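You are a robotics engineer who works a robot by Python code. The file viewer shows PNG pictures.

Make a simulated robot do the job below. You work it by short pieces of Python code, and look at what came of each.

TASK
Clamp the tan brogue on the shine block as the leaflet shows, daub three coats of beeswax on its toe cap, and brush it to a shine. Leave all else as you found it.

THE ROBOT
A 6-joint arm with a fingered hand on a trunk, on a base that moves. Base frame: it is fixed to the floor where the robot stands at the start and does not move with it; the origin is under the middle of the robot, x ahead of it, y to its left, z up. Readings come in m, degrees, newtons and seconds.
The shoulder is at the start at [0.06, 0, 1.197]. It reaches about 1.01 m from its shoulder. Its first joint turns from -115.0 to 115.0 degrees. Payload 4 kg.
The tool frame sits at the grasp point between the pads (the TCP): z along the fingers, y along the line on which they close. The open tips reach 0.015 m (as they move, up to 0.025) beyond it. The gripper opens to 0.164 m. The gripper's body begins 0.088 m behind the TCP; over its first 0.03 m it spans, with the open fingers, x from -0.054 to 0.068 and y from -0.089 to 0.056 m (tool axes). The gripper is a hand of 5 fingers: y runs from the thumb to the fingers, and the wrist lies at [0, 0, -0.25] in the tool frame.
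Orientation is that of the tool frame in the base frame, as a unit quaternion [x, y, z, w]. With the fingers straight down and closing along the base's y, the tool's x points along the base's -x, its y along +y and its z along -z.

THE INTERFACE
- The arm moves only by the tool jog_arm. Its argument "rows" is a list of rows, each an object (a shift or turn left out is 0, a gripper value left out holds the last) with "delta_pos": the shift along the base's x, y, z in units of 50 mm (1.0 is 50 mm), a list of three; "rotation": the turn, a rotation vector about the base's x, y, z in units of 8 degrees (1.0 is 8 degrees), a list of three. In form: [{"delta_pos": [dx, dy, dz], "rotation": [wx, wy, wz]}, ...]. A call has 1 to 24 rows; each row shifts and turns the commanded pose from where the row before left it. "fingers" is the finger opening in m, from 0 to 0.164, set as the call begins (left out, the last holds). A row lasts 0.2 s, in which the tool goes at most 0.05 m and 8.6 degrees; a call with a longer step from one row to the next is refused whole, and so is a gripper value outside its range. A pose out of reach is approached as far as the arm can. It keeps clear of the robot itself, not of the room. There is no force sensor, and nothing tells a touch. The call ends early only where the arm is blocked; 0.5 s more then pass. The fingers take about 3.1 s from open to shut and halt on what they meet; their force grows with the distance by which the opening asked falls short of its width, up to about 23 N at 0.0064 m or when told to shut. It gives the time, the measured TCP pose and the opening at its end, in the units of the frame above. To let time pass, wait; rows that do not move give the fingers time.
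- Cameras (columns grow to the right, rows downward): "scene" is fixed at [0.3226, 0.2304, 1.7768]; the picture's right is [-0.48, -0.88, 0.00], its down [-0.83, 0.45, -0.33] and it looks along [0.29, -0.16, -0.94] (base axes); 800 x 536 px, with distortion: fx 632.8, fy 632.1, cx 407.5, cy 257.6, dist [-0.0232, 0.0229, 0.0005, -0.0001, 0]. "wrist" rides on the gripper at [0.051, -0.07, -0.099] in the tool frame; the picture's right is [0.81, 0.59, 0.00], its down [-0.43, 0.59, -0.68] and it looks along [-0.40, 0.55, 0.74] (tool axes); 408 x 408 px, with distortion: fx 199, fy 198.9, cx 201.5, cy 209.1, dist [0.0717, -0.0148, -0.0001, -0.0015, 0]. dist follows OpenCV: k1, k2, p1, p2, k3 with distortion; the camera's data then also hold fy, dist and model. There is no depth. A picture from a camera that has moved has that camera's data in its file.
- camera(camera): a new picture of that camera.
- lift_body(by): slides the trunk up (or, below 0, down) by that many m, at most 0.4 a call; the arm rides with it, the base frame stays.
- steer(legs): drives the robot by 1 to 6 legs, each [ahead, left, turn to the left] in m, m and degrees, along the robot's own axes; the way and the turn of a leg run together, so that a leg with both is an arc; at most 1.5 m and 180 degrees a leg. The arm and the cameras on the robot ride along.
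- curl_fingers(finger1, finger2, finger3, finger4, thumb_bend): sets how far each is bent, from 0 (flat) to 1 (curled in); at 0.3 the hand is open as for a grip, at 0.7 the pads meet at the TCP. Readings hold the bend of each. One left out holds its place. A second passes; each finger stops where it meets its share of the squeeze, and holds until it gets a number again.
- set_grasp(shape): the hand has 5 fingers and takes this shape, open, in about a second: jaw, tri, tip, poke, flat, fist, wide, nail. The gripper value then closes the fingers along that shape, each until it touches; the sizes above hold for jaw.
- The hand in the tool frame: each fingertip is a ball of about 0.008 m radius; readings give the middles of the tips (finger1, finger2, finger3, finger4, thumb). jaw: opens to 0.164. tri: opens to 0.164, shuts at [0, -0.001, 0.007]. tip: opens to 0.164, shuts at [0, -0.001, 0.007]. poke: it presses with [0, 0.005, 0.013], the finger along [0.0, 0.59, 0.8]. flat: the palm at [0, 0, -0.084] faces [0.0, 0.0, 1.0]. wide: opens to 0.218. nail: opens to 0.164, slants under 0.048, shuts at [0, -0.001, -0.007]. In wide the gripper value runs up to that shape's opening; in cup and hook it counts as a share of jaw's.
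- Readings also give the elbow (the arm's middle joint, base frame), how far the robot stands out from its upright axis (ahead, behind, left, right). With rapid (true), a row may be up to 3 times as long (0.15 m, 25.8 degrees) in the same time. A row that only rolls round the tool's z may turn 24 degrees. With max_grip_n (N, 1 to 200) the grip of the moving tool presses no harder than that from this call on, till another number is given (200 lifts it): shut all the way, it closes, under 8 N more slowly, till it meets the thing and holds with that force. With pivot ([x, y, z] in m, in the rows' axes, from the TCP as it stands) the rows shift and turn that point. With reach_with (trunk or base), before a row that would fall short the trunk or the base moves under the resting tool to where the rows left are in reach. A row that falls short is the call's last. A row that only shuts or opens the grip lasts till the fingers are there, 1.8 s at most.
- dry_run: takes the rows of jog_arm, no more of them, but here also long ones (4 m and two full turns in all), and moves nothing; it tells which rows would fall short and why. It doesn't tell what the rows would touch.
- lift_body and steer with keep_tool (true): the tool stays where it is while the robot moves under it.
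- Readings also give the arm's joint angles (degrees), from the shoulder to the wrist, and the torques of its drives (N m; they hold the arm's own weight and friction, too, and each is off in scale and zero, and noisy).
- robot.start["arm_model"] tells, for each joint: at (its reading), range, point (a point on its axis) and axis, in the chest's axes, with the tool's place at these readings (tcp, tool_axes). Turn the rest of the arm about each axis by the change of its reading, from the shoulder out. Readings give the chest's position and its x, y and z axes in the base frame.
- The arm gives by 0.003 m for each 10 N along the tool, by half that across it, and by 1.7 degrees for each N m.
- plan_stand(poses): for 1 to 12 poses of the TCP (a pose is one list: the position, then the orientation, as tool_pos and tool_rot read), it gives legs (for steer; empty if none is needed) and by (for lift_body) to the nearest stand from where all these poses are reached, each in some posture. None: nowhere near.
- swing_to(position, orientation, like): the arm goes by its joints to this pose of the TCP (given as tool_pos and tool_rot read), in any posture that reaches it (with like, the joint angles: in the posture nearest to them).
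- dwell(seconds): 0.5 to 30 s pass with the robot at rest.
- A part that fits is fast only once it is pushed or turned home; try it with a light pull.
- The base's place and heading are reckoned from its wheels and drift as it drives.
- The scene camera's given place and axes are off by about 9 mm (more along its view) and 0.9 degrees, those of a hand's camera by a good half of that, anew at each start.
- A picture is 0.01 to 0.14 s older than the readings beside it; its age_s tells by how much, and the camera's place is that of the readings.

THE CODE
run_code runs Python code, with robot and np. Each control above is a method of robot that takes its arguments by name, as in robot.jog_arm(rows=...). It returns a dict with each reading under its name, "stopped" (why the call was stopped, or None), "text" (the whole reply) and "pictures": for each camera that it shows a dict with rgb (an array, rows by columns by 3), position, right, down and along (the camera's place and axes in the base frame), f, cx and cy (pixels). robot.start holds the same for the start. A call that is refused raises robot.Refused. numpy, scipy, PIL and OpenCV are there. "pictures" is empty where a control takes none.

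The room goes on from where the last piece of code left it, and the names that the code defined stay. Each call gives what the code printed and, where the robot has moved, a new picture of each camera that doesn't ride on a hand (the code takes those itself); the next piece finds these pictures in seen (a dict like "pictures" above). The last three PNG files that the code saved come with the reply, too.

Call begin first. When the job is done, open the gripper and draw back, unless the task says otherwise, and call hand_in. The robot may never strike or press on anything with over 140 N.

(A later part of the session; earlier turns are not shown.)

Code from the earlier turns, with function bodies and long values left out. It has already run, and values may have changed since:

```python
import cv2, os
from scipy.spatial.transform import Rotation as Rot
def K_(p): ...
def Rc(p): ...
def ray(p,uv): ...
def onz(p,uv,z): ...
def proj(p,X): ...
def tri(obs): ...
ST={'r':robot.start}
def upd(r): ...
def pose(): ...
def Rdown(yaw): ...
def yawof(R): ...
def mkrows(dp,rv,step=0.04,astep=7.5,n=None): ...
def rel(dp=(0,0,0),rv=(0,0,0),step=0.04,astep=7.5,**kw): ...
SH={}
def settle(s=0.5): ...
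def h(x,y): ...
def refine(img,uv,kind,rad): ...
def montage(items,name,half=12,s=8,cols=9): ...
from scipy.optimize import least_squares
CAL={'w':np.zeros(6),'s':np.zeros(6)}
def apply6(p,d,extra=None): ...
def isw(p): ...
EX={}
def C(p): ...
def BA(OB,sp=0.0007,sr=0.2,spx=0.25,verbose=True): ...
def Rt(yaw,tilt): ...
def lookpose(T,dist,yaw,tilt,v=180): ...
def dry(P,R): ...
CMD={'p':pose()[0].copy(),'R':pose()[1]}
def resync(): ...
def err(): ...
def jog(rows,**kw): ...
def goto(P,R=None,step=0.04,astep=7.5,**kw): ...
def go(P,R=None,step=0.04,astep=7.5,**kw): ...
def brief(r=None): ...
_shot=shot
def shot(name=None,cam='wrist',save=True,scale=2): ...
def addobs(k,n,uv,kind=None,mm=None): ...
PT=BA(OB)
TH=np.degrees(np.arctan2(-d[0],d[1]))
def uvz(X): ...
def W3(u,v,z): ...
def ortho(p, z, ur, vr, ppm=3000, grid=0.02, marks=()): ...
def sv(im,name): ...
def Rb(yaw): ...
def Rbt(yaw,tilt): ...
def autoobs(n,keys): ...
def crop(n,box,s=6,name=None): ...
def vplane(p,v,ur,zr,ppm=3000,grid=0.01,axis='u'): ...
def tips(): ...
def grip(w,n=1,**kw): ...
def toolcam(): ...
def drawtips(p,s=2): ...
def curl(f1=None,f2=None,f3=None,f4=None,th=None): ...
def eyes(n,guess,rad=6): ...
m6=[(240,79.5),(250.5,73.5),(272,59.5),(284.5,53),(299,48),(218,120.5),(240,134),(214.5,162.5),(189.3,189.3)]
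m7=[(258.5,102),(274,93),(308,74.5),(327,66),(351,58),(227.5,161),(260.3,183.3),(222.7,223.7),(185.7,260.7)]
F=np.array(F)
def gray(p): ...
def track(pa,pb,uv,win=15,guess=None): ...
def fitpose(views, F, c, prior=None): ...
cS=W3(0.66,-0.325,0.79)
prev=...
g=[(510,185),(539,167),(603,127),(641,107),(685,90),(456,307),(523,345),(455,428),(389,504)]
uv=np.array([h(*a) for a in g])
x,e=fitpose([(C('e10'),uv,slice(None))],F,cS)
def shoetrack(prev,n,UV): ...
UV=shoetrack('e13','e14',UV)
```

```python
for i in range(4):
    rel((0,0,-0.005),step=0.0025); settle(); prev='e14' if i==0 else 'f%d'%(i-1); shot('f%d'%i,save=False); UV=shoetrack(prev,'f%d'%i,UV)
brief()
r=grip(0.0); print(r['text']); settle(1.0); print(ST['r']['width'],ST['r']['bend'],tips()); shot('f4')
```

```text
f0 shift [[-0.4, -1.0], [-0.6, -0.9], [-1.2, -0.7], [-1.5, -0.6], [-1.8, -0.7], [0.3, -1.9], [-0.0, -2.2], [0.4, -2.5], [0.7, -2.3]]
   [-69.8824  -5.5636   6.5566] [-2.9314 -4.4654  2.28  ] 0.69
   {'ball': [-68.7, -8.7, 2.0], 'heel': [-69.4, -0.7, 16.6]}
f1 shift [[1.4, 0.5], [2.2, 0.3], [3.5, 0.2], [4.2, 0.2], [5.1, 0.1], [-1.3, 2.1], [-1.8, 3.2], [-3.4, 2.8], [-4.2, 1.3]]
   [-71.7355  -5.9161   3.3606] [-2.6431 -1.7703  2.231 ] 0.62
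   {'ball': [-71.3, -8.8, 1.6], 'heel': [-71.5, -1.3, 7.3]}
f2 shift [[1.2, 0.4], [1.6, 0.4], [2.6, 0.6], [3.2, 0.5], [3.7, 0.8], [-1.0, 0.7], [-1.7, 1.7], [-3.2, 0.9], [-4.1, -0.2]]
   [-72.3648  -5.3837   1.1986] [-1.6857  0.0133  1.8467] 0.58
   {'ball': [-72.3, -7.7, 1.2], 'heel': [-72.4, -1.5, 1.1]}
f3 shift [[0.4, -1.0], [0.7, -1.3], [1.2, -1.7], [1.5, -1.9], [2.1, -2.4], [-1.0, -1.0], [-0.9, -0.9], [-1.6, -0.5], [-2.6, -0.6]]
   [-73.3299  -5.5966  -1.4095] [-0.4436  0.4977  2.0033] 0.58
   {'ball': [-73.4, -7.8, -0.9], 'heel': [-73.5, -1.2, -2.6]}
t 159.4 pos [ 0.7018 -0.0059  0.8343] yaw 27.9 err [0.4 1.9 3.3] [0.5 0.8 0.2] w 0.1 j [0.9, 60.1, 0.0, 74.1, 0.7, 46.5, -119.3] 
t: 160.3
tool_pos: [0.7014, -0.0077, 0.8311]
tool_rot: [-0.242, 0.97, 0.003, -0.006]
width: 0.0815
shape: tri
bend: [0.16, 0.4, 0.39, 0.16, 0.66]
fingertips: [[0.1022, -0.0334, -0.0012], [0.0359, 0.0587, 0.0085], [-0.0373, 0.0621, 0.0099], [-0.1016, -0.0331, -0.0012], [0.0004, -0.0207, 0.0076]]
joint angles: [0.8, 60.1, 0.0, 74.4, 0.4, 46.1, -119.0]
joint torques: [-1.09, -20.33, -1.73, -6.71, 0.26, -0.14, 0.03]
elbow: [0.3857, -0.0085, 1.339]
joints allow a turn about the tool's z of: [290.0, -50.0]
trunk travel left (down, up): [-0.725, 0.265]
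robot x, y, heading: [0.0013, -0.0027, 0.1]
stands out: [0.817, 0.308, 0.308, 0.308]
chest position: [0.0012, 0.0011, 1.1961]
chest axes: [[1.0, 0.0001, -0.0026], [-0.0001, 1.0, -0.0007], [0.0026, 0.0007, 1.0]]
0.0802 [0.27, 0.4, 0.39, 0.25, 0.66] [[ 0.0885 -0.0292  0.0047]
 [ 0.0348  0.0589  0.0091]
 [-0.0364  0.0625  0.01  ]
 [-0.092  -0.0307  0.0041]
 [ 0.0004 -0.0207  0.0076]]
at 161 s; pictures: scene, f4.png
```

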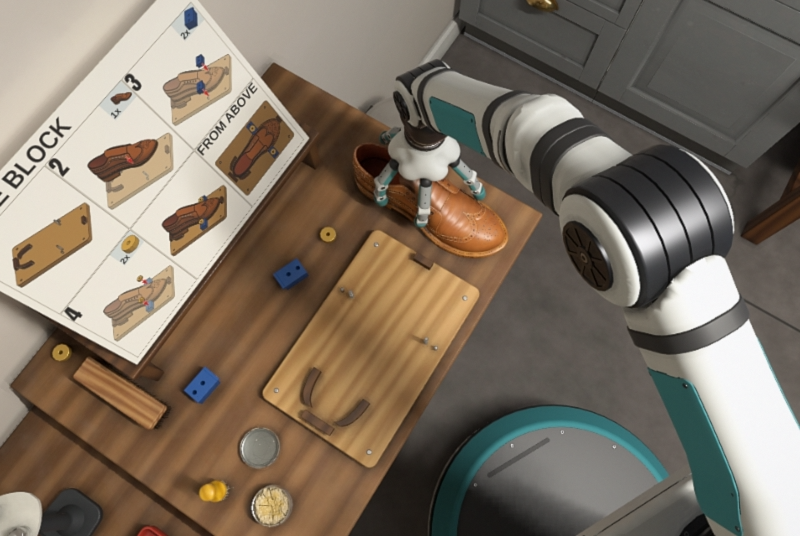

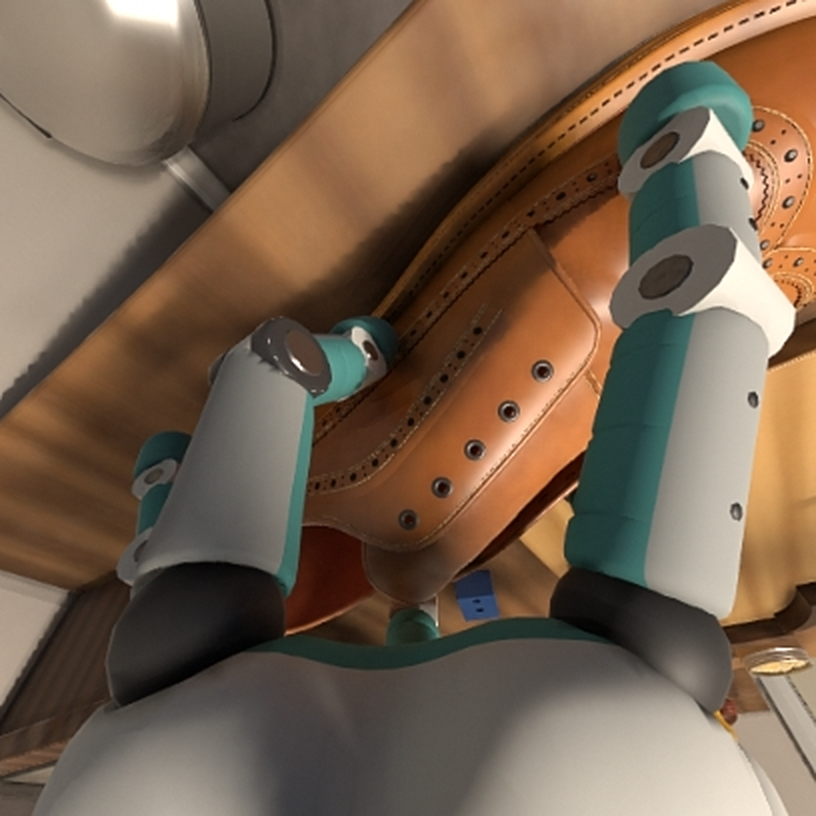

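```python
for i in range(3):
    settle(1.0); print(ST['r']['width'],ST['r']['bend'],tips().round(4).tolist())
shot('f5')
g=[(543,371),(475,449),(408,519)]
E0=eyes('f5',g); print(E0); brief()
for i in range(3):
    rel((0,0,0.006),step=0.003); settle(); brief(); shot('f6',save=(i==2)); E1=eyes('f6',[(e[0]*2+.5,e[1]*2+.5) for e in (E0 if i==0 else E1)]); print((E1-E0).round(1).tolist(),ST['r']['bend'],tips().round(4).tolist(),ST['r']['joint torques'])
```

```text
0.0802 [0.27, 0.41, 0.39, 0.25, 0.66] [[0.0885, -0.0292, 0.0047], [0.0325, 0.0591, 0.0086], [-0.0351, 0.0615, 0.0103], [-0.0906, -0.0309, 0.0051], [0.0004, -0.0207, 0.0076]]
0.0802 [0.27, 0.41, 0.39, 0.25, 0.66] [[0.0885, -0.0292, 0.0047], [0.0325, 0.0591, 0.0086], [-0.0351, 0.0615, 0.0103], [-0.0906, -0.0309, 0.0051], [0.0004, -0.0207, 0.0076]]
0.079 [0.27, 0.41, 0.4, 0.25, 0.66] [[0.0885, -0.0292, 0.0047], [0.0318, 0.0585, 0.0088], [-0.0339, 0.0617, 0.0097], [-0.0906, -0.0309, 0.0051], [0.0004, -0.0207, 0.0076]]
[[269.9379 184.959 ]
 [236.2104 224.588 ]
 [203.1687 259.9532]]
t 164.3 pos [ 0.7016 -0.0079  0.8309] yaw 28.0 err [ 0.2 -0.1 -0.1] [0.2 0.5 0.3] w 0.079 j [0.8, 60.1, 0.0, 74.4, 0.3, 45.9, -118.9] 
t 165.7 pos [ 0.7009 -0.0083  0.8358] yaw 27.9 err [-0.5 -0.5 -1.2] [0.  0.4 0.2] w 0.079 j [0.7, 59.3, 0.0, 75.0, 0.1, 45.8, -118.7] 
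[[0.4, -0.5], [0.9, -0.5], [1.0, -0.2]] [0.27, 0.41, 0.39, 0.25, 0.66] [[0.0885, -0.0292, 0.0047], [0.0318, 0.0585, 0.0088], [-0.0339, 0.0617, 0.0097], [-0.0906, -0.0309, 0.0051], [0.0, -0.0192, 0.0078]] [-0.49, -22.3, -1.51, -8.71, 0.22, -0.03, -0.04]
t 167.1 pos [ 0.7007 -0.0074  0.8429] yaw 27.9 err [-0.7  0.4 -0.1] [0.  0.4 0.2] w 0.0784 j [0.7, 58.7, 0.0, 75.2, 0.1, 46.3, -118.7] 
[[0.5, -0.6], [0.9, -0.6], [1.1, -0.4]] [0.27, 0.41, 0.39, 0.25, 0.66] [[0.0885, -0.0292, 0.0047], [0.0318, 0.0585, 0.0088], [-0.0339, 0.0617, 0.0097], [-0.0906, -0.0309, 0.0051], [0.0, -0.0192, 0.0078]] [-0.3, -21.85, -1.65, -8.52, 0.23, -0.03, -0.06]
t 168.6 pos [ 0.701  -0.0074  0.8491] yaw 27.9 err [-0.4  0.4  0.1] [0.  0.4 0.2] w 0.0784 j [0.8, 58.0, 0.0, 75.5, 0.1, 46.6, -118.8] 
[[0.4, -0.9], [0.9, -1.0], [1.0, -0.5]] [0.27, 0.41, 0.39, 0.25, 0.66] [[0.0885, -0.0292, 0.0047], [0.0318, 0.0585, 0.0088], [-0.0339, 0.0617, 0.0097], [-0.0906, -0.0309, 0.0051], [0.0, -0.0192, 0.0078]] [-0.62, -21.83, -1.34, -8.49, 0.25, -0.05, -0.02]
at 169 s; pictures: scene, f5.png, f6.png
```

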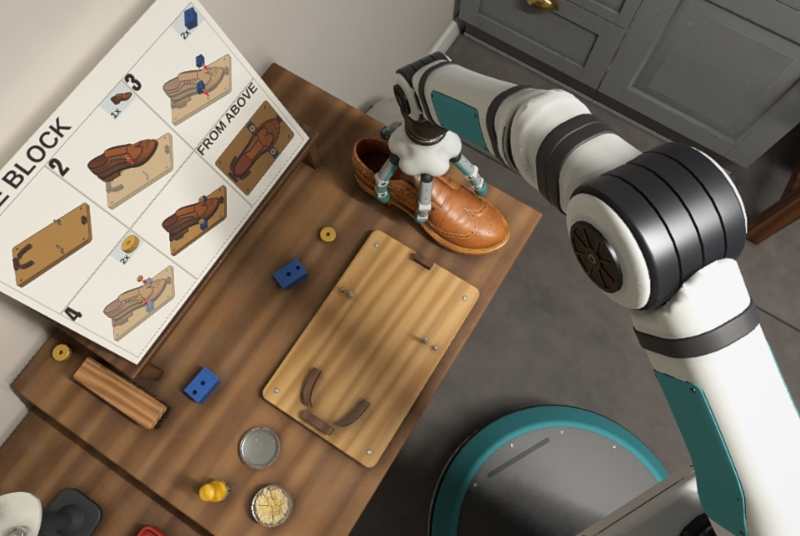

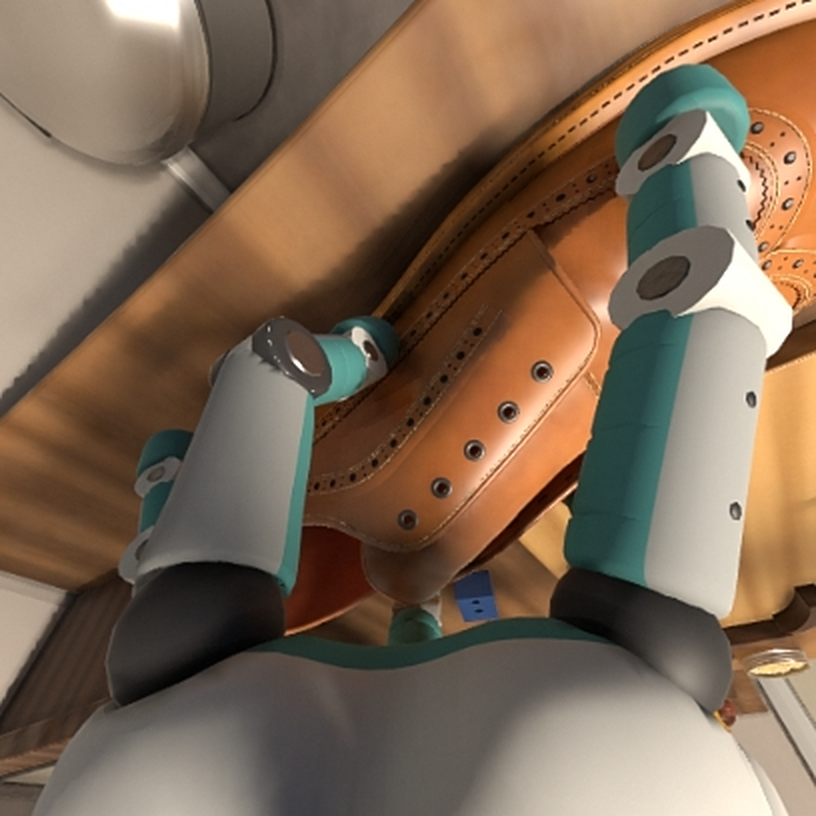

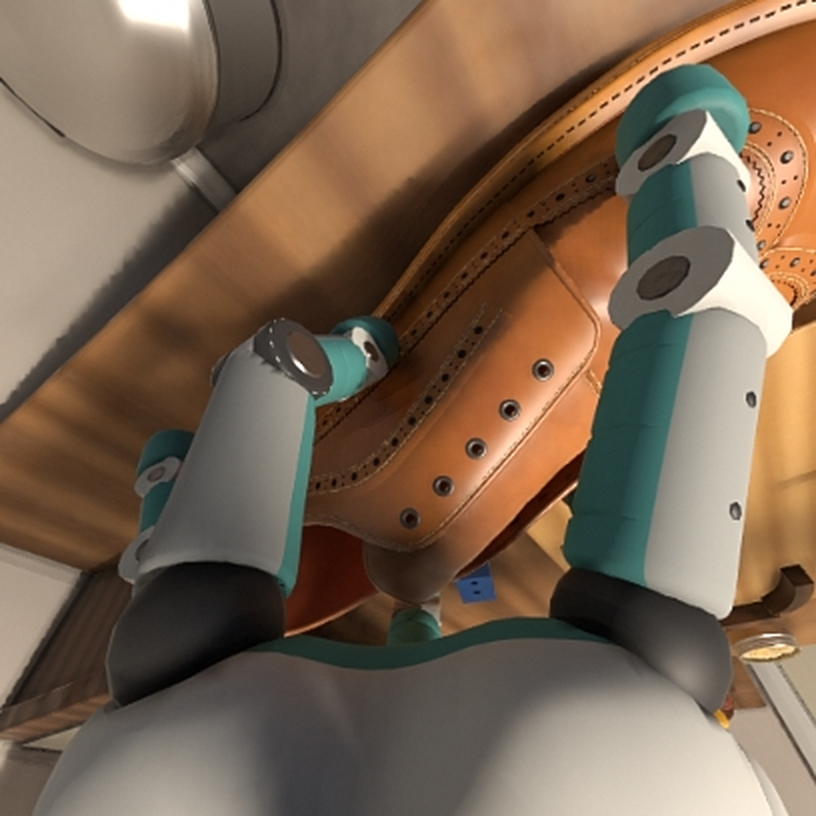

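```python
SH['f7']=SH['f6']
x0=np.r_[W3(-0.0735,0.003,0),0,0,np.radians(0.5)]
g=[(543,371),(475,449),(408,519)]
def fitflat(views,F,c):
    def f(y):
        Y=Rot.from_rotvec([0,0,y[2]]).apply(F-c)+c+[y[0],y[1],0]
        return np.concatenate([(proj(p,Y[i])-uv).ravel() for p,uv,i in views])
    o=least_squares(f,[-0.06,-0.03,0],x_scale=0.001,loss='soft_l1',f_scale=0.5); y=o.x
    return np.array([y[0],y[1],0,0,0,y[2]]),o.fun
x,e=fitflat([(C('f5'),eyes('f5',g),[6,7,8])],F,cS); print(uvz(x[:3])*1000,np.degrees(x[5]),e)
def mv(x,P): return Rot.from_rotvec(x[3:]).apply(P-cS)+cS+x[:3]
im=crop('f5',(170,60,330,280),5)
for uv in proj(C('f5'),mv(x,F)): cv2.drawMarker(im,(int((uv[0]-170+.5)*5),int((uv[1]-60+.5)*5)),(0,255,0),0,9,1)
sv(im,'o')
```

```text
[-75.1733   7.2006   0.    ] 3.8546090891479463 [-0.9555  0.9121  0.1218 -0.3468  0.4691 -1.3294]
at 169 s; pictures: o.png
```

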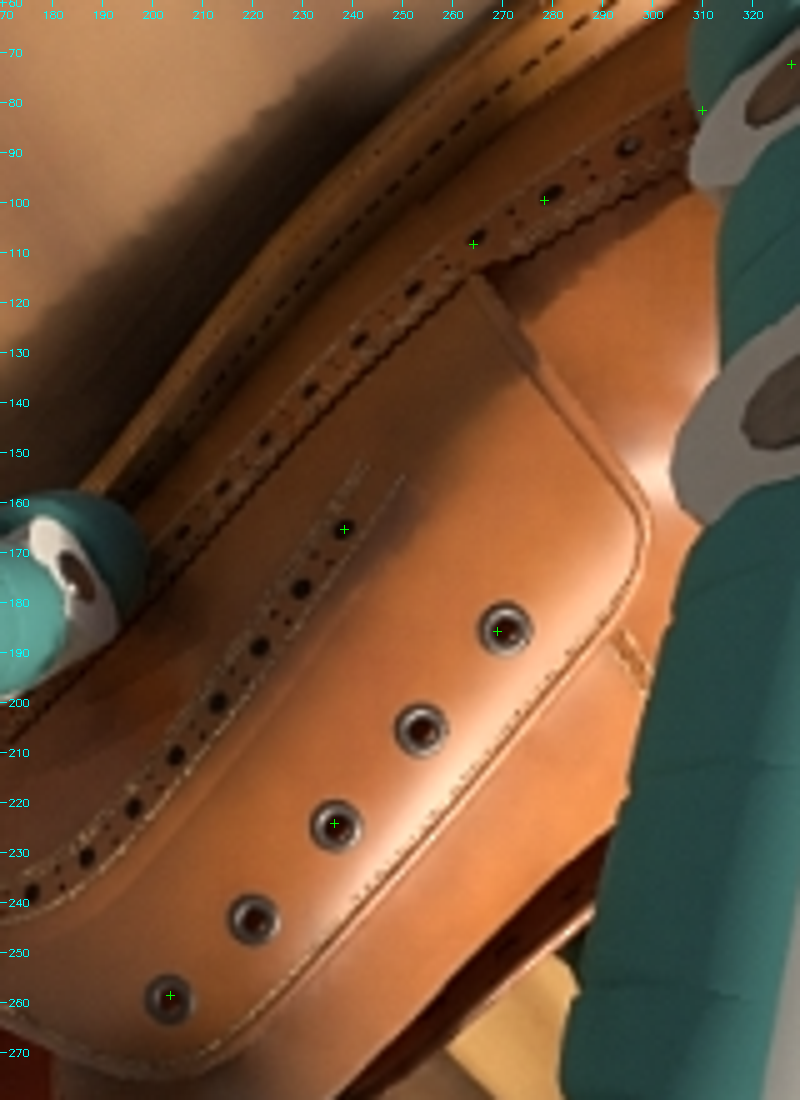

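```python
shot('s2',cam='scene',save=False); shot('f7',save=False); brief()
def match(pa,za,pb,zb,uc,vc,hu,hv,gu=0,gv=0,sr=0.02,ppm=2000):
    T=ortho(pa,za,(uc-hu,uc+hu),(vc-hv,vc+hv),ppm,0); I=ortho(pb,zb,(uc+gu-hu-sr,uc+gu+hu+sr),(vc+gv-hv-sr,vc+gv+hv+sr),ppm,0)
    def g(i): 
        i=np.log(i.astype(np.float32)+10); return i-cv2.GaussianBlur(i,(0,0),8)
    m=cv2.matchTemplate(g(I),g(T),cv2.TM_CCOEFF_NORMED); y,x=np.unravel_index(m.argmax(),m.shape)
    def sub(a,b,c): return 0.5*(a-c)/(a-2*b+c)
    dy=y+sub(*m[y-1:y+2,x]); dx=x+sub(*m[y,x-1:x+2])
    return np.array([gu+sr-dy/ppm,gv+sr-dx/ppm]),m.max()
dz=0.0175
for nm,(uc,vc,z,hu,hv) in {'toe':(0.475,-0.325,0.797,0.025,0.04),'wing':(0.525,-0.325,0.828,0.02,0.02),'heel':(0.725,-0.336,0.862,0.02,0.03)}.items():
    print(nm,match(C('S0'),z,C('s2'),z+dz,uc,vc,hu,hv,-0.014,0.014))
ims=[ortho(C('S0'),0.795,(0.42,0.78),(-0.41,-0.25),2400),ortho(C('s2'),0.795+dz,(0.42,0.78),(-0.41,-0.25),2400),ortho(C('S0'),0.862,(0.42,0.78),(-0.41,-0.25),2400),ortho(C('s2'),0.862+dz,(0.42,0.78),(-0.41,-0.25),2400)]
sv(np.hstack(ims),'o')
```

```text
t 168.6 pos [ 0.701  -0.0074  0.8491] yaw 27.9 err [-0.4  0.4  0.1] [0.  0.4 0.2] w 0.0784 j [0.8, 58.0, 0.0, 75.5, 0.1, 46.6, -118.8] 
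toe (array([-0.015 ,  0.0065]), np.float32(0.84355253))
wing (array([-0.0157,  0.0085]), np.float32(0.7602775))
heel (array([-0.0155,  0.0199]), np.float32(0.71005136))
at 169 s; pictures: o.png
```

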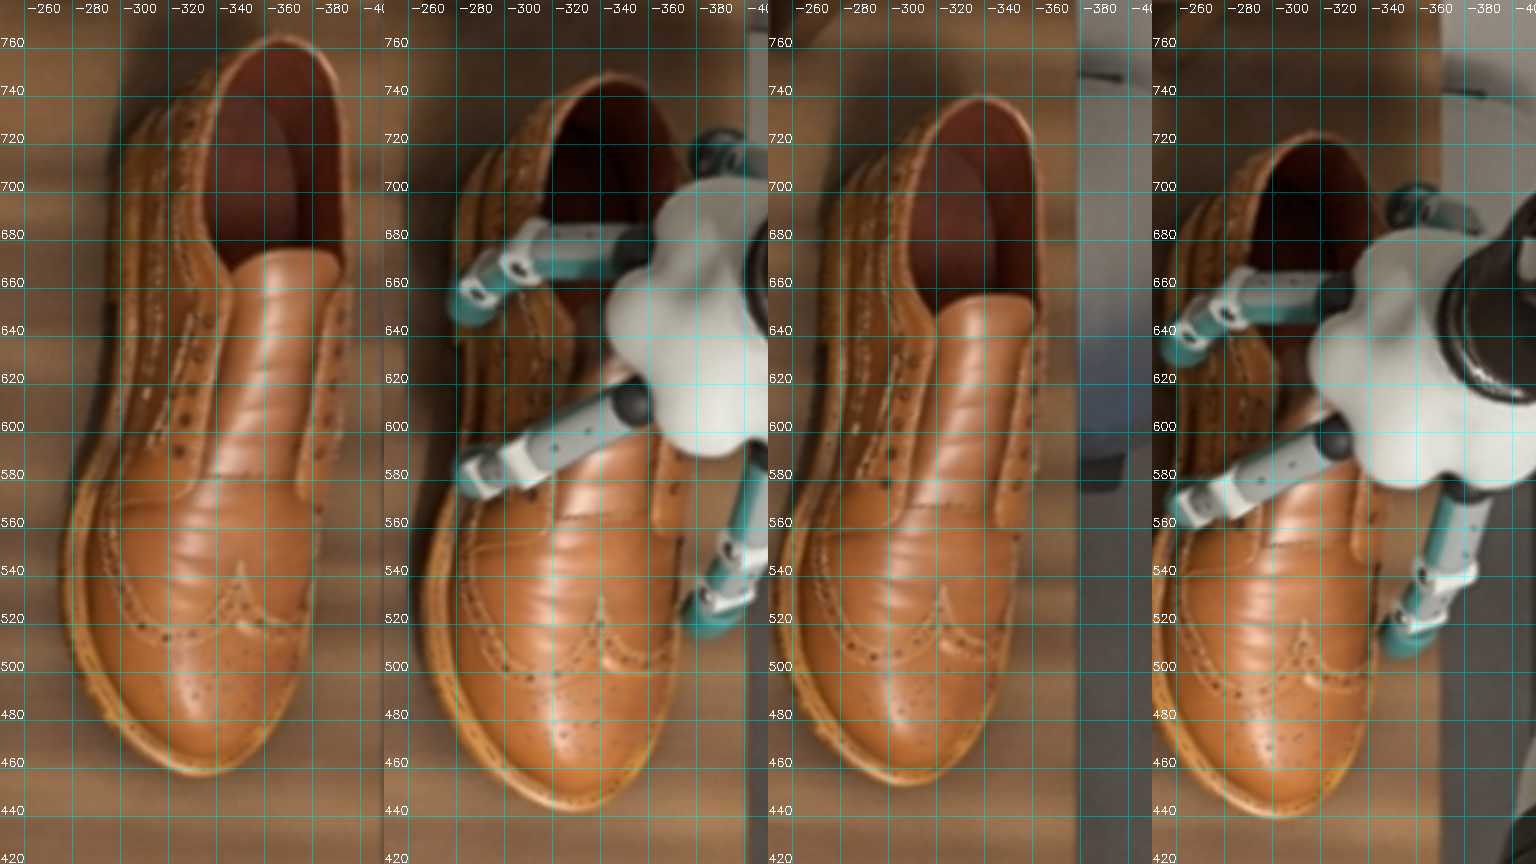

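```python
# shoe model in its first pose (world coords)
FS=F-W3(0.0603,0.009,0)
SP=np.array([W3(0.475,-0.325,0.797),W3(0.525,-0.325,0.828),W3(0.725,-0.336,0.862)])
sh=np.array([[-0.015,0.0065],[-0.0157,0.0085],[-0.0155,0.0199]])
suv=proj(C('s2'),SP+np.array([W3(a,b,dz) for a,b in sh]))
uv5=np.array([(265,107),(280,97.8),(238.2,165.2),(270.6,185.0),(236.4,224.6),(203.0,259.3)]); idw=[0,1,5,6,7,8]
uv7=track(SH['f5'],SH['f7'],uv5,win=15); print(uv7-uv5)
ALL=np.vstack([FS,SP]); c0=W3(0.5995,-0.3343,0.778)
x,e=fitpose([(C('f7'),uv7,idw),(C('s2'),suv,[9,10,11])],ALL,c0); print(uvz(x[:3])*1000,uvz(np.degrees(x[3:])),e)
def mv0(x,P): return Rot.from_rotvec(x[3:]).apply(P-c0)+c0+x[:3]
print((proj(C('f7'),mv0(x,FS[idw]))-uv7).round(2).tolist(),(proj(C('s2'),mv0(x,SP))-suv).round(2).tolist())
print(uvz(SH['f7']['tool_pos']),uvz(CMD['p']))
XS=x.copy()
```

```text
[[-0.0969 -0.3923]
 [-0.2737 -0.2896]
 [ 0.4199 -0.7315]
 [ 0.5719 -0.9571]
 [ 0.9025 -0.9335]
 [ 0.9461 -0.7025]]
[-14.9754  13.2834  17.7753] [ 0.0232 -0.8093  3.4221] 0.32980996771542814
[[0.19, -0.04], [-0.4, 0.06], [0.64, -0.6], [-0.59, 0.28], [0.05, -0.13], [-0.11, 0.37]] [[0.39, 0.15], [0.08, 0.44], [0.05, 0.02]]
[ 0.6128 -0.3405  0.8491] [ 0.613 -0.341  0.849]
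at 169 s; pictures: none, as the robot has not moved
```

```python
Tp=(SH['f7']['tool_pos']+CMD['p'])/2; TR=CMD['R']*Rot.from_rotvec(np.radians([0,0,0]))
# shoe frame in the tool frame
Rsh=Rot.from_euler('z',TH-0.74+3.25,degrees=True); osh=c0+XS[:3]
TRm=Rot.from_quat(SH['f7']['tool_rot'])
SHT=(TRm.inv().apply(osh-Tp),TRm.inv()*Rsh); print(SHT[0],SHT[1].as_rotvec(degrees=True))
go(CMD['p']+[0,0,0.09],step=0.015); go(W3(0.48,-0.22,0.95),step=0.02); brief()
shot('g0'); print(track(SH['f7'],SH['g0'],uv7,win=15)-uv7)
r=upd(robot.steer(legs=[[0,0.16,0]])); print(r['text']); settle(); CMD['p']=CMD['p']+np.array([0,0.16,0]); brief(); shot('g1'); print(track(SH['f7'],SH['g1'],uv7,win=15)-uv7)
```

```text
[0.0283 0.0192 0.0535] [  4.8322 179.6342   0.3169]
t 173.8 pos [0.5268 0.0342 0.9487] yaw 27.9 err [-0.  -1.  -1.3] [-0.1  0.2  0.2] w 0.0781 j [-4.1, 25.9, 0.0, 116.4, 0.1, 37.9, -113.9] 
[[ 0.4878 -0.1965]
 [ 0.326  -0.0924]
 [ 0.7714 -0.7825]
 [ 0.577  -1.0846]
 [ 0.8213 -1.1606]
 [ 0.87   -1.0787]]
t: 175.8
tool_pos: [0.5267, 0.1909, 0.9497]
tool_rot: [-0.244, 0.97, 0.0, -0.003]
width: 0.0777
shape: tri
bend: [0.27, 0.41, 0.39, 0.25, 0.66]
fingertips: [[0.0885, -0.0292, 0.0047], [0.0335, 0.0599, 0.0092], [-0.0339, 0.0617, 0.0097], [-0.0906, -0.0309, 0.0051], [-0.0003, -0.0183, 0.0093]]
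joint angles: [-4.0, 25.9, 0.0, 116.4, 0.1, 37.9, -114.0]
joint torques: [-0.36, -14.97, -1.55, -7.13, 0.29, -0.09, -0.08]
elbow: [0.2487, 0.1677, 1.4982]
trunk travel left (down, up): [-0.725, 0.265]
robot x, y, heading: [-0.0007, 0.1558, 0.6]
stands out: [0.633, 0.308, 0.308, 0.308]
chest position: [0.0018, 0.1534, 1.1976]
chest axes: [[1.0, 0.0051, -0.0018], [-0.0052, 1.0, -0.0009], [0.0018, 0.0009, 1.0]]
t 176.4 pos [0.5267 0.1909 0.9497] yaw 28.2 err [-0.1 -4.3 -0.3] [-0.1  0.3  0.5] w 0.0777 j [-4.0, 25.9, 0.0, 116.4, 0.1, 37.9, -114.0] 
[[ 0.6316 -0.1292]
 [ 0.5512 -0.0931]
 [ 0.6801 -0.7519]
 [ 0.4047 -1.0059]
 [ 0.2908 -1.1846]
 [ 0.2878 -1.2219]]
at 176 s; pictures: scene, g0.png, g1.png
```

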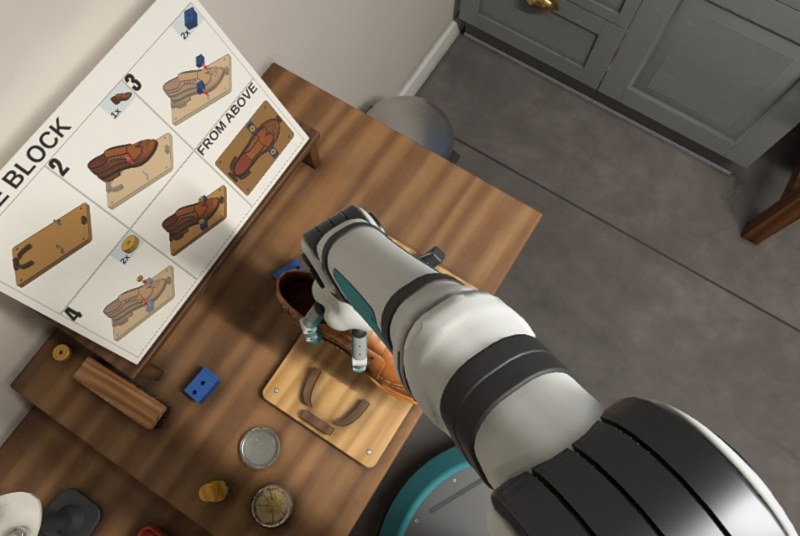

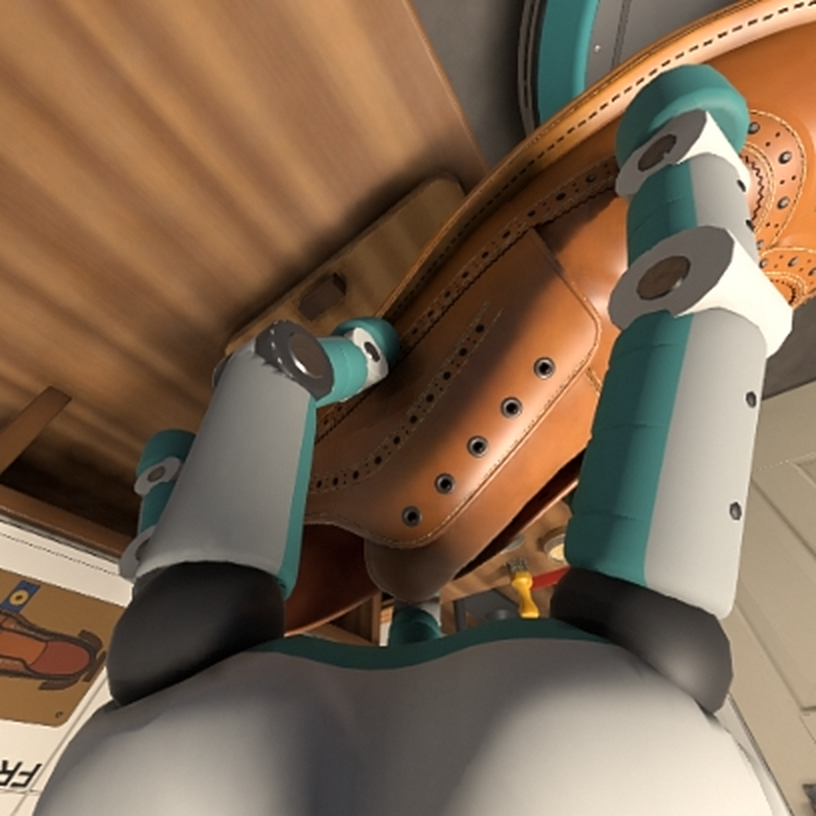

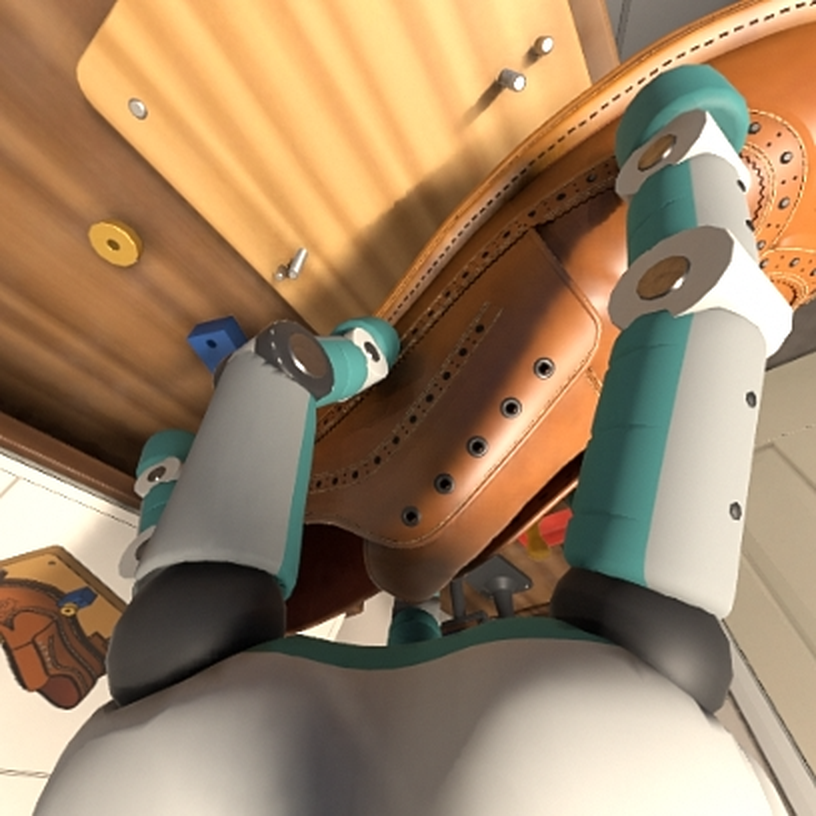

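```python
OFF={'x':np.zeros(3)}  # room = Rz(a)(odo-cO)+cO+(dx,dy)
cO=W3(0.54,-0.07,0)
def o2r(P,x=None):
    x=OFF['x'] if x is None else x; return Rot.from_rotvec([0,0,x[2]]).apply(np.array(P)-cO)+cO+[x[0],x[1],0]
def r2o(P):
    x=OFF['x']; return Rot.from_rotvec([0,0,-x[2]]).apply(np.array(P)-cO-[x[0],x[1],0])+cO
def Qo(x=None): return Rot.from_rotvec([0,0,(OFF['x'] if x is None else x)[2]])
EPOCH={'n':1}; OFFS={0:np.zeros(3),1:OFF['x']}
SH['g1']['ep']=1
def toroom(q,x):
    q=dict(q); Q=Qo(x); q['position']=o2r(q['position'],x)
    for k in ('right','down','along'): q[k]=Q.apply(q[k])
    return q
def C(p,x=None):
    e=None
    if isinstance(p,str): e=EX.get(p); p=SH[p]
    if not isw(p): return apply6(p,CAL['s'])
    q=apply6(p,CAL['w'],e)
    return toroom(q,OFFS[p.get('ep',0)] if x is None else x)
def shot(name=None,cam='wrist',save=True,scale=2):
    p=_shot(name,cam,save,scale); p['cmd']=(CMD['p'].copy(),CMD['R']); p['ep']=EPOCH['n']; return p
def gr(P,R=None,**kw):  # go in room coordinates
    return go(r2o(P),None if R is None else Qo().inv()*R,**kw)
def here(): return o2r(CMD['p']),Qo()*CMD['R']
def meas(): p,R=pose(); return o2r(p),Qo()*R
resync()
P0=W3(0.55,-0.06,0.95)
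gr(P0,Rb(-80),step=0.02,astep=6); brief(); shot('g2')
gr(P0,Rb(-170),step=0.02,astep=6); brief(); shot('g3')
gr(P0,Rb(-273),step=0.02,astep=6); brief(); shot('g4'); print(track(SH['f7'],SH['g4'],uv7,win=15)-uv7)
```

```text
t 180.2 pos [0.5121 0.2068 0.949 ] yaw -51.6 err [-0.1 -2.5 -1. ] [ 0.1 -0.  -0. ] w 0.0775 j [-6.3, 24.5, 0.0, 119.1, 0.3, 36.4, -32.1] 
t 184.2 pos [0.5129 0.2074 0.9493] yaw -141.5 err [ 0.7 -1.9 -0.7] [ 0.  -0.1  0.1] w 0.0776 j [-6.5, 24.4, 0.0, 119.1, 0.1, 36.2, 58.2] 
t 188.8 pos [0.5124 0.2093 0.9491] yaw 115.6 err [ 0.2  0.  -0.9] [-0.  -0.   0.1] w 0.0783 j [-6.6, 24.4, 0.0, 118.9, 0.1, 36.6, 161.1] 
[[ 0.1093  0.3147]
 [-0.1921  0.2292]
 [ 1.9762 -1.7994]
 [ 1.9883 -2.3693]
 [ 3.452  -2.9753]
 [ 3.6357 -2.4991]]
at 189 s; pictures: scene, g2.png, g3.png, g4.png
```

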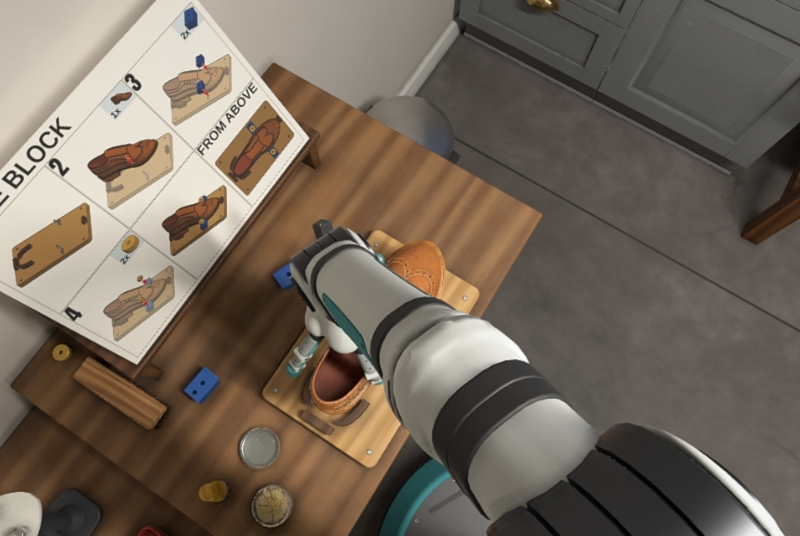

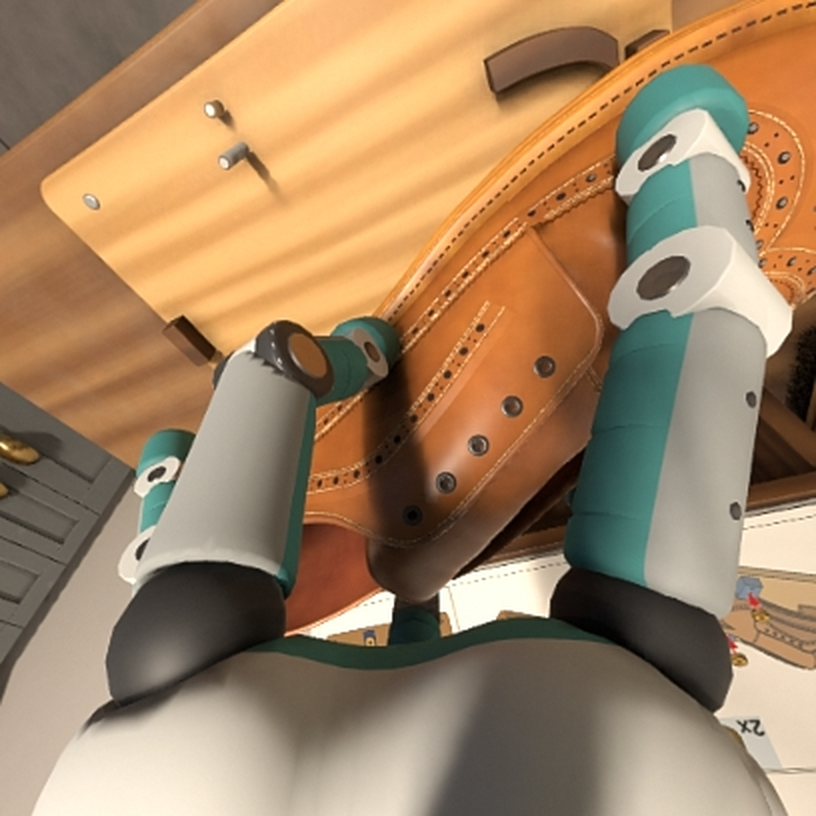

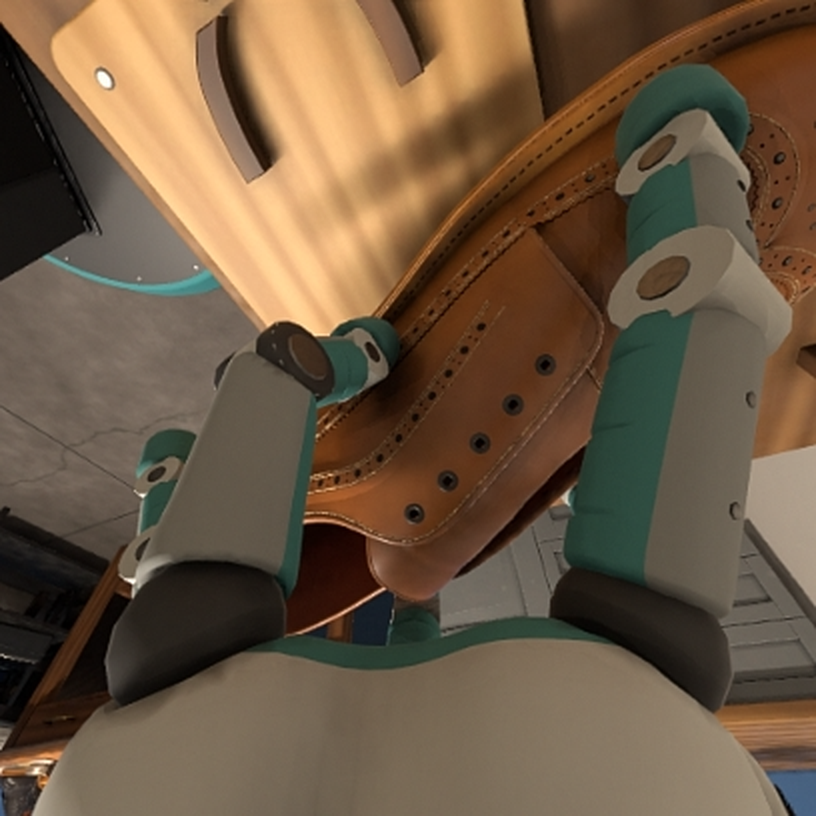

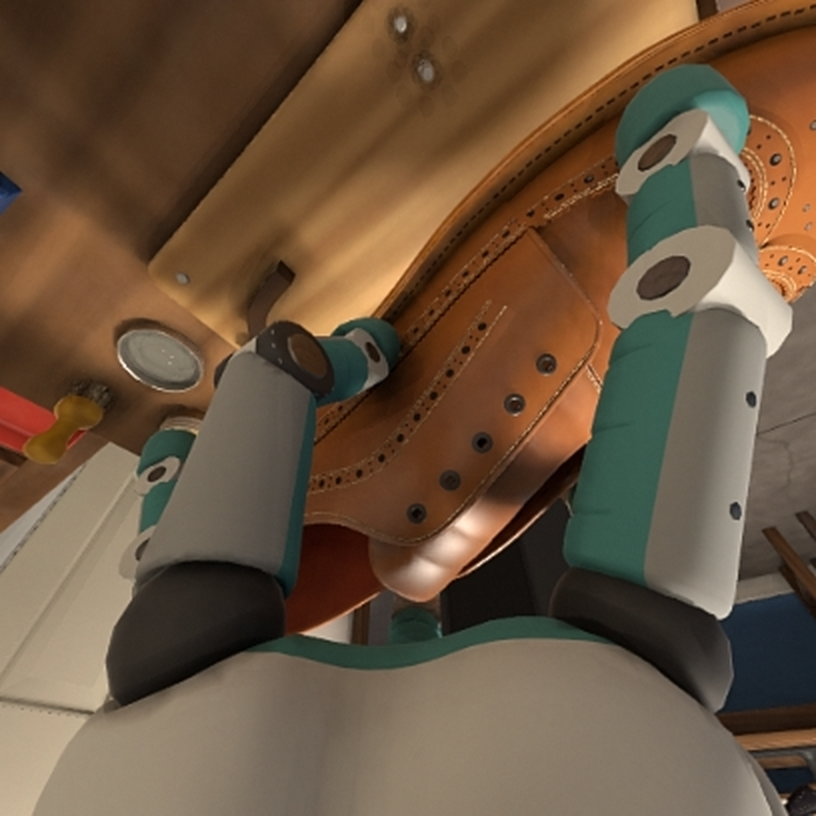

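```python
PT['studA']=W3(0.6061,-0.1185,0.8295); PT['pinA']=W3(0.6242,-0.1185,0.808); PT['studB']=W3(0.4676,-0.1185,0.8295); PT['pinB']=W3(0.4495,-0.1185,0.808)
def locobs(n,k,uv,ref=True):
    p=SH[n]
    if not ref: return (n,k,np.array(uv))
    X=PT[k]; q=C(n); pxmm=p['f']/((X-q['position'])@q['along'])/1000
    kind='grey' if k[0]=='b' else ('darkY' if k[0]=='n' else 'darkB')
    return (n,k,refine(p['rgb'],uv,kind,max(3,pxmm*(7.5 if kind=='grey' else 5.5))))
def localize(L,setit=True):
    shots=sorted({n for n,k,uv in L})
    def f(y,split=False):
        e=y[3:].reshape(-1,6); r=[]
        for n,k,uv in L:
            q=toroom(apply6(SH[n],CAL['w'],e[shots.index(n)]),y[:3]); r.append((proj(q,PT[k])[0]-uv)/(0.25 if k[0] in 'bnc' else 0.6))
        if split: return r
        return np.concatenate(r+[(e[:,:3]/0.0007).ravel(),(e[:,3:]/np.radians(0.15)).ravel()])
    o=least_squares(f,np.r_[OFF['x'],np.zeros(6*len(shots))],x_scale=0.001,loss='soft_l1',f_scale=2); y=o.x
    sd=np.sqrt(np.diag(np.linalg.inv(o.jac.T@o.jac)))
    print('off',y[:2]*1000,np.degrees(y[2]),'sd',sd[:2]*1000,np.degrees(sd[2]),'res',np.round(np.abs(np.array(f(y,True))).max(1),1).tolist())
    if setit:
        OFF['x']=y[:3].copy(); OFFS[EPOCH['n']]=OFF['x']
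        for n,e in zip(shots,y[3:].reshape(-1,6)): EX[n]=e
    return y
L=[locobs('g1','b1',h(137,107)),locobs('g1','nut1',h(114,245)),locobs('g1','c1a',h(211,343)),locobs('g1','studB',h(518,82),0),locobs('g1','pinB',h(546,45),0),locobs('g1','studA',h(292,273),0),
locobs('g2','b2',h(91,201)),locobs('g2','studB',h(225,162),0),locobs('g2','pinB',h(210,108),0),locobs('g3','b3',h(105,78)),locobs('g4','b4',h(182,278)),locobs('g4','studA',h(425,73),0),locobs('g4','pinA',h(401,23),0)]
y=localize(L)
shot('s3',cam='scene',save=False)
uvg=track(SH['f7'],SH['g4'],uv7,win=15)
# predicted shoe pose from the grip
def shoe_from_tool(P,R): return P+R.apply(SHT[0]),R*SHT[1]
R0s=Rot.from_euler('z',TH-0.74,degrees=True); ML=R0s.inv().apply(ALL-c0)   # shoe-frame points, +x = heel
def fitshoe(views,o0,Rr0,ps=(0.002,1.5)):
    def f(x):
        Y=(Rot.from_rotvec(x[3:])*Rr0).apply(ML)+o0+x[:3]
        return np.concatenate([(proj(p,Y[i])-uv).ravel()/0.4 for p,uv,i in views]+[x[:3]/ps[0],x[3:]/np.radians(ps[1])])
    o=least_squares(f,np.zeros(6),x_scale=0.001); x=o.x
    return o0+x[:3],Rot.from_rotvec(x[3:])*Rr0,np.sqrt(np.mean(o.fun**2))
def showshoe(o,R):
    a=uvz(R.apply([1,0,0])); b=uvz(R.apply([0,1,0])); print('shoe',uvz(o),'heeldir %.2f pitch(heel up) %.2f roll %.2f'%(np.degrees(np.arctan2(a[1],a[0])),np.degrees(a[2]),np.degrees(b[2])))
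o0,Rr0=shoe_from_tool(*meas()); showshoe(o0,Rr0)
o1,Rr1,e=fitshoe([(C('g4'),uvg,idw)],o0,Rr0); showshoe(o1,Rr1); print(e)
zs=o1[2]-0.778
sv(np.vstack([ortho(C('s3'),0.797+zs,(0.46,0.60),(-0.26,0.10),3500,0.01),ortho(C('s3'),0.862+zs,(0.46,0.60),(-0.26,0.10),3500,0.01)]),'o')
print('toe',uvz(o1+Rr1.apply([-0.1425,0,0.019])),'heel collar',uvz(o1+Rr1.apply([0.14,0,0.084])))
```

```text
off [ 0.202  -1.1591] -0.2779560455549254 sd [0.4544 0.4672] 0.1106476169421486 res [0.2, 1.1, 1.0, 0.2, 0.4, 1.1, 0.1, 1.0, 0.8, 0.1, 0.4, 1.7, 0.8]
shoe [ 0.5291 -0.0884  0.8956] heeldir 89.93 pitch(heel up) 0.30 roll -0.21
shoe [ 0.5255 -0.0868  0.8952] heeldir 90.02 pitch(heel up) 2.41 roll -0.04
0.9039572270360349
toe [ 0.5255 -0.23    0.9082] heel collar [0.5254 0.0495 0.9851]
at 189 s; pictures: o.png
```

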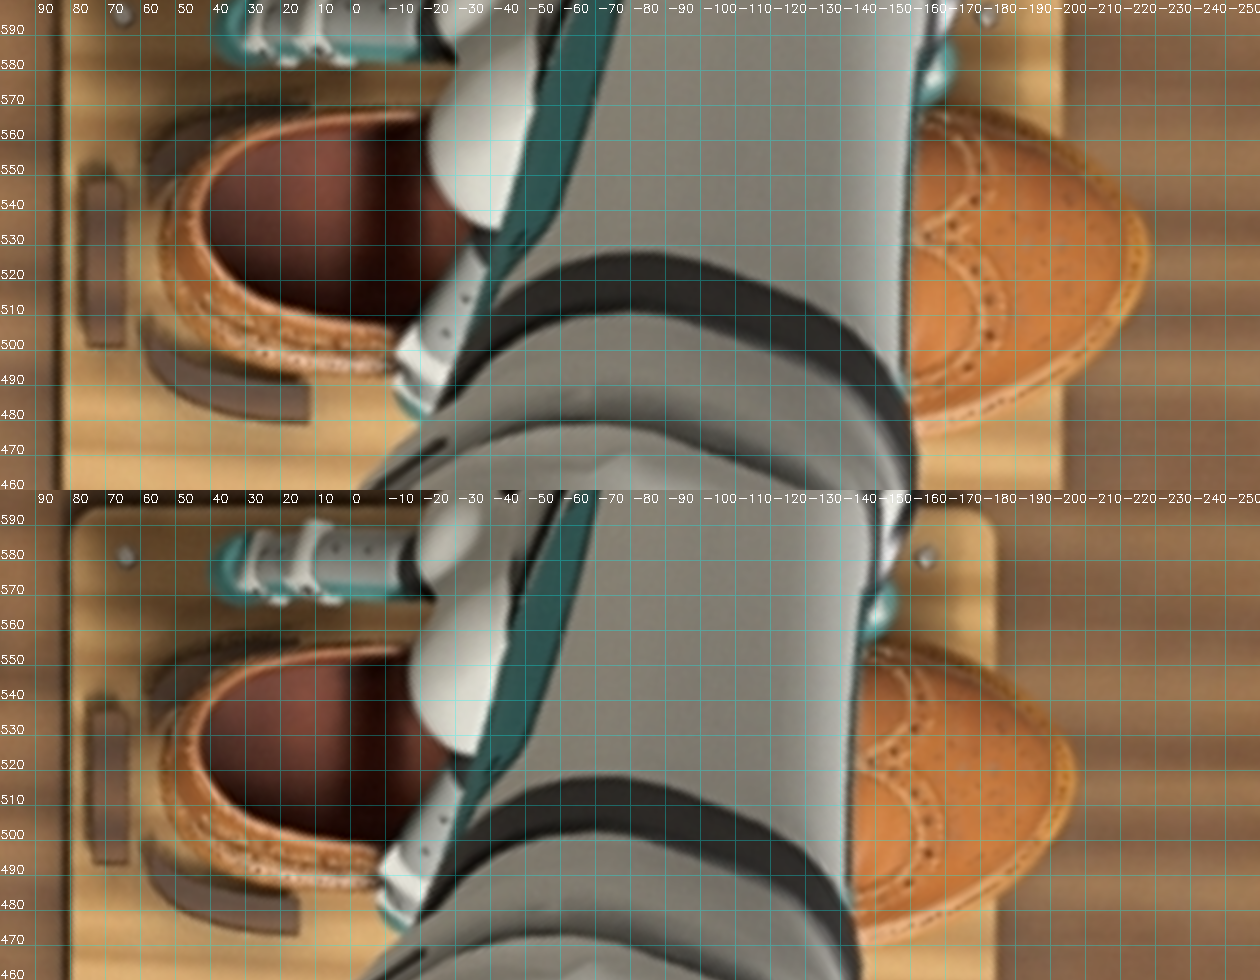

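```python
o1=W3(0.5275,-0.0877,0.8952)
def moveshoe(o,R,ot,Rtg,**kw):
    P,Rr=here(); D=Rtg*R.inv(); return gr(ot+D.apply(P-o),D*Rr,**kw)
RT=Rot.from_euler('z',TH+90,degrees=True)
moveshoe(o1,Rr1,W3(0.5405,-0.0774,0.8952),RT,step=0.01,astep=2)
rel((0,0,-0.06),step=0.012); rel((0,0,-0.018),step=0.005); settle(); brief()
shot('g5'); shot('s4',cam='scene',save=False)
uvg=track(SH['g4'],SH['g5'],uvg,win=15); print(uvg-uv7)
o0,Rr0=shoe_from_tool(*meas()); showshoe(o0,Rr0)
o2,Rr2,e=fitshoe([(C('g5'),uvg,idw)],o0,Rr0); showshoe(o2,Rr2); print(e)
zs=o2[2]-0.778
sv(np.vstack([ortho(C('s4'),0.797+zs,(0.46,0.62),(-0.26,0.10),3500,0.01),ortho(C('g5'),0.790+zs,(0.54,0.65),(-0.26,0.10),3500,0.01)]),'o')
```

```text
t 193.5 pos [0.5165 0.2255 0.8712] yaw 115.6 err [-1.1 -1.1  0.4] [-0.   0.3  0.1] w 0.0783 j [-9.7, 35.4, 0.0, 116.9, -4.7, 27.2, 168.5] 
[[ 0.3345  0.1203]
 [-0.1743  0.1331]
 [ 2.4738 -2.2039]
 [ 2.3146 -2.8935]
 [ 3.8236 -3.5119]
 [ 4.2681 -3.2147]]
shoe [ 0.5402 -0.0783  0.8189] heeldir 89.94 pitch(heel up) -1.98 roll 0.10
shoe [ 0.5366 -0.0781  0.8174] heeldir 89.72 pitch(heel up) 0.35 roll 0.15
0.8552486812998505
at 194 s; pictures: scene, g5.png, o.png
```

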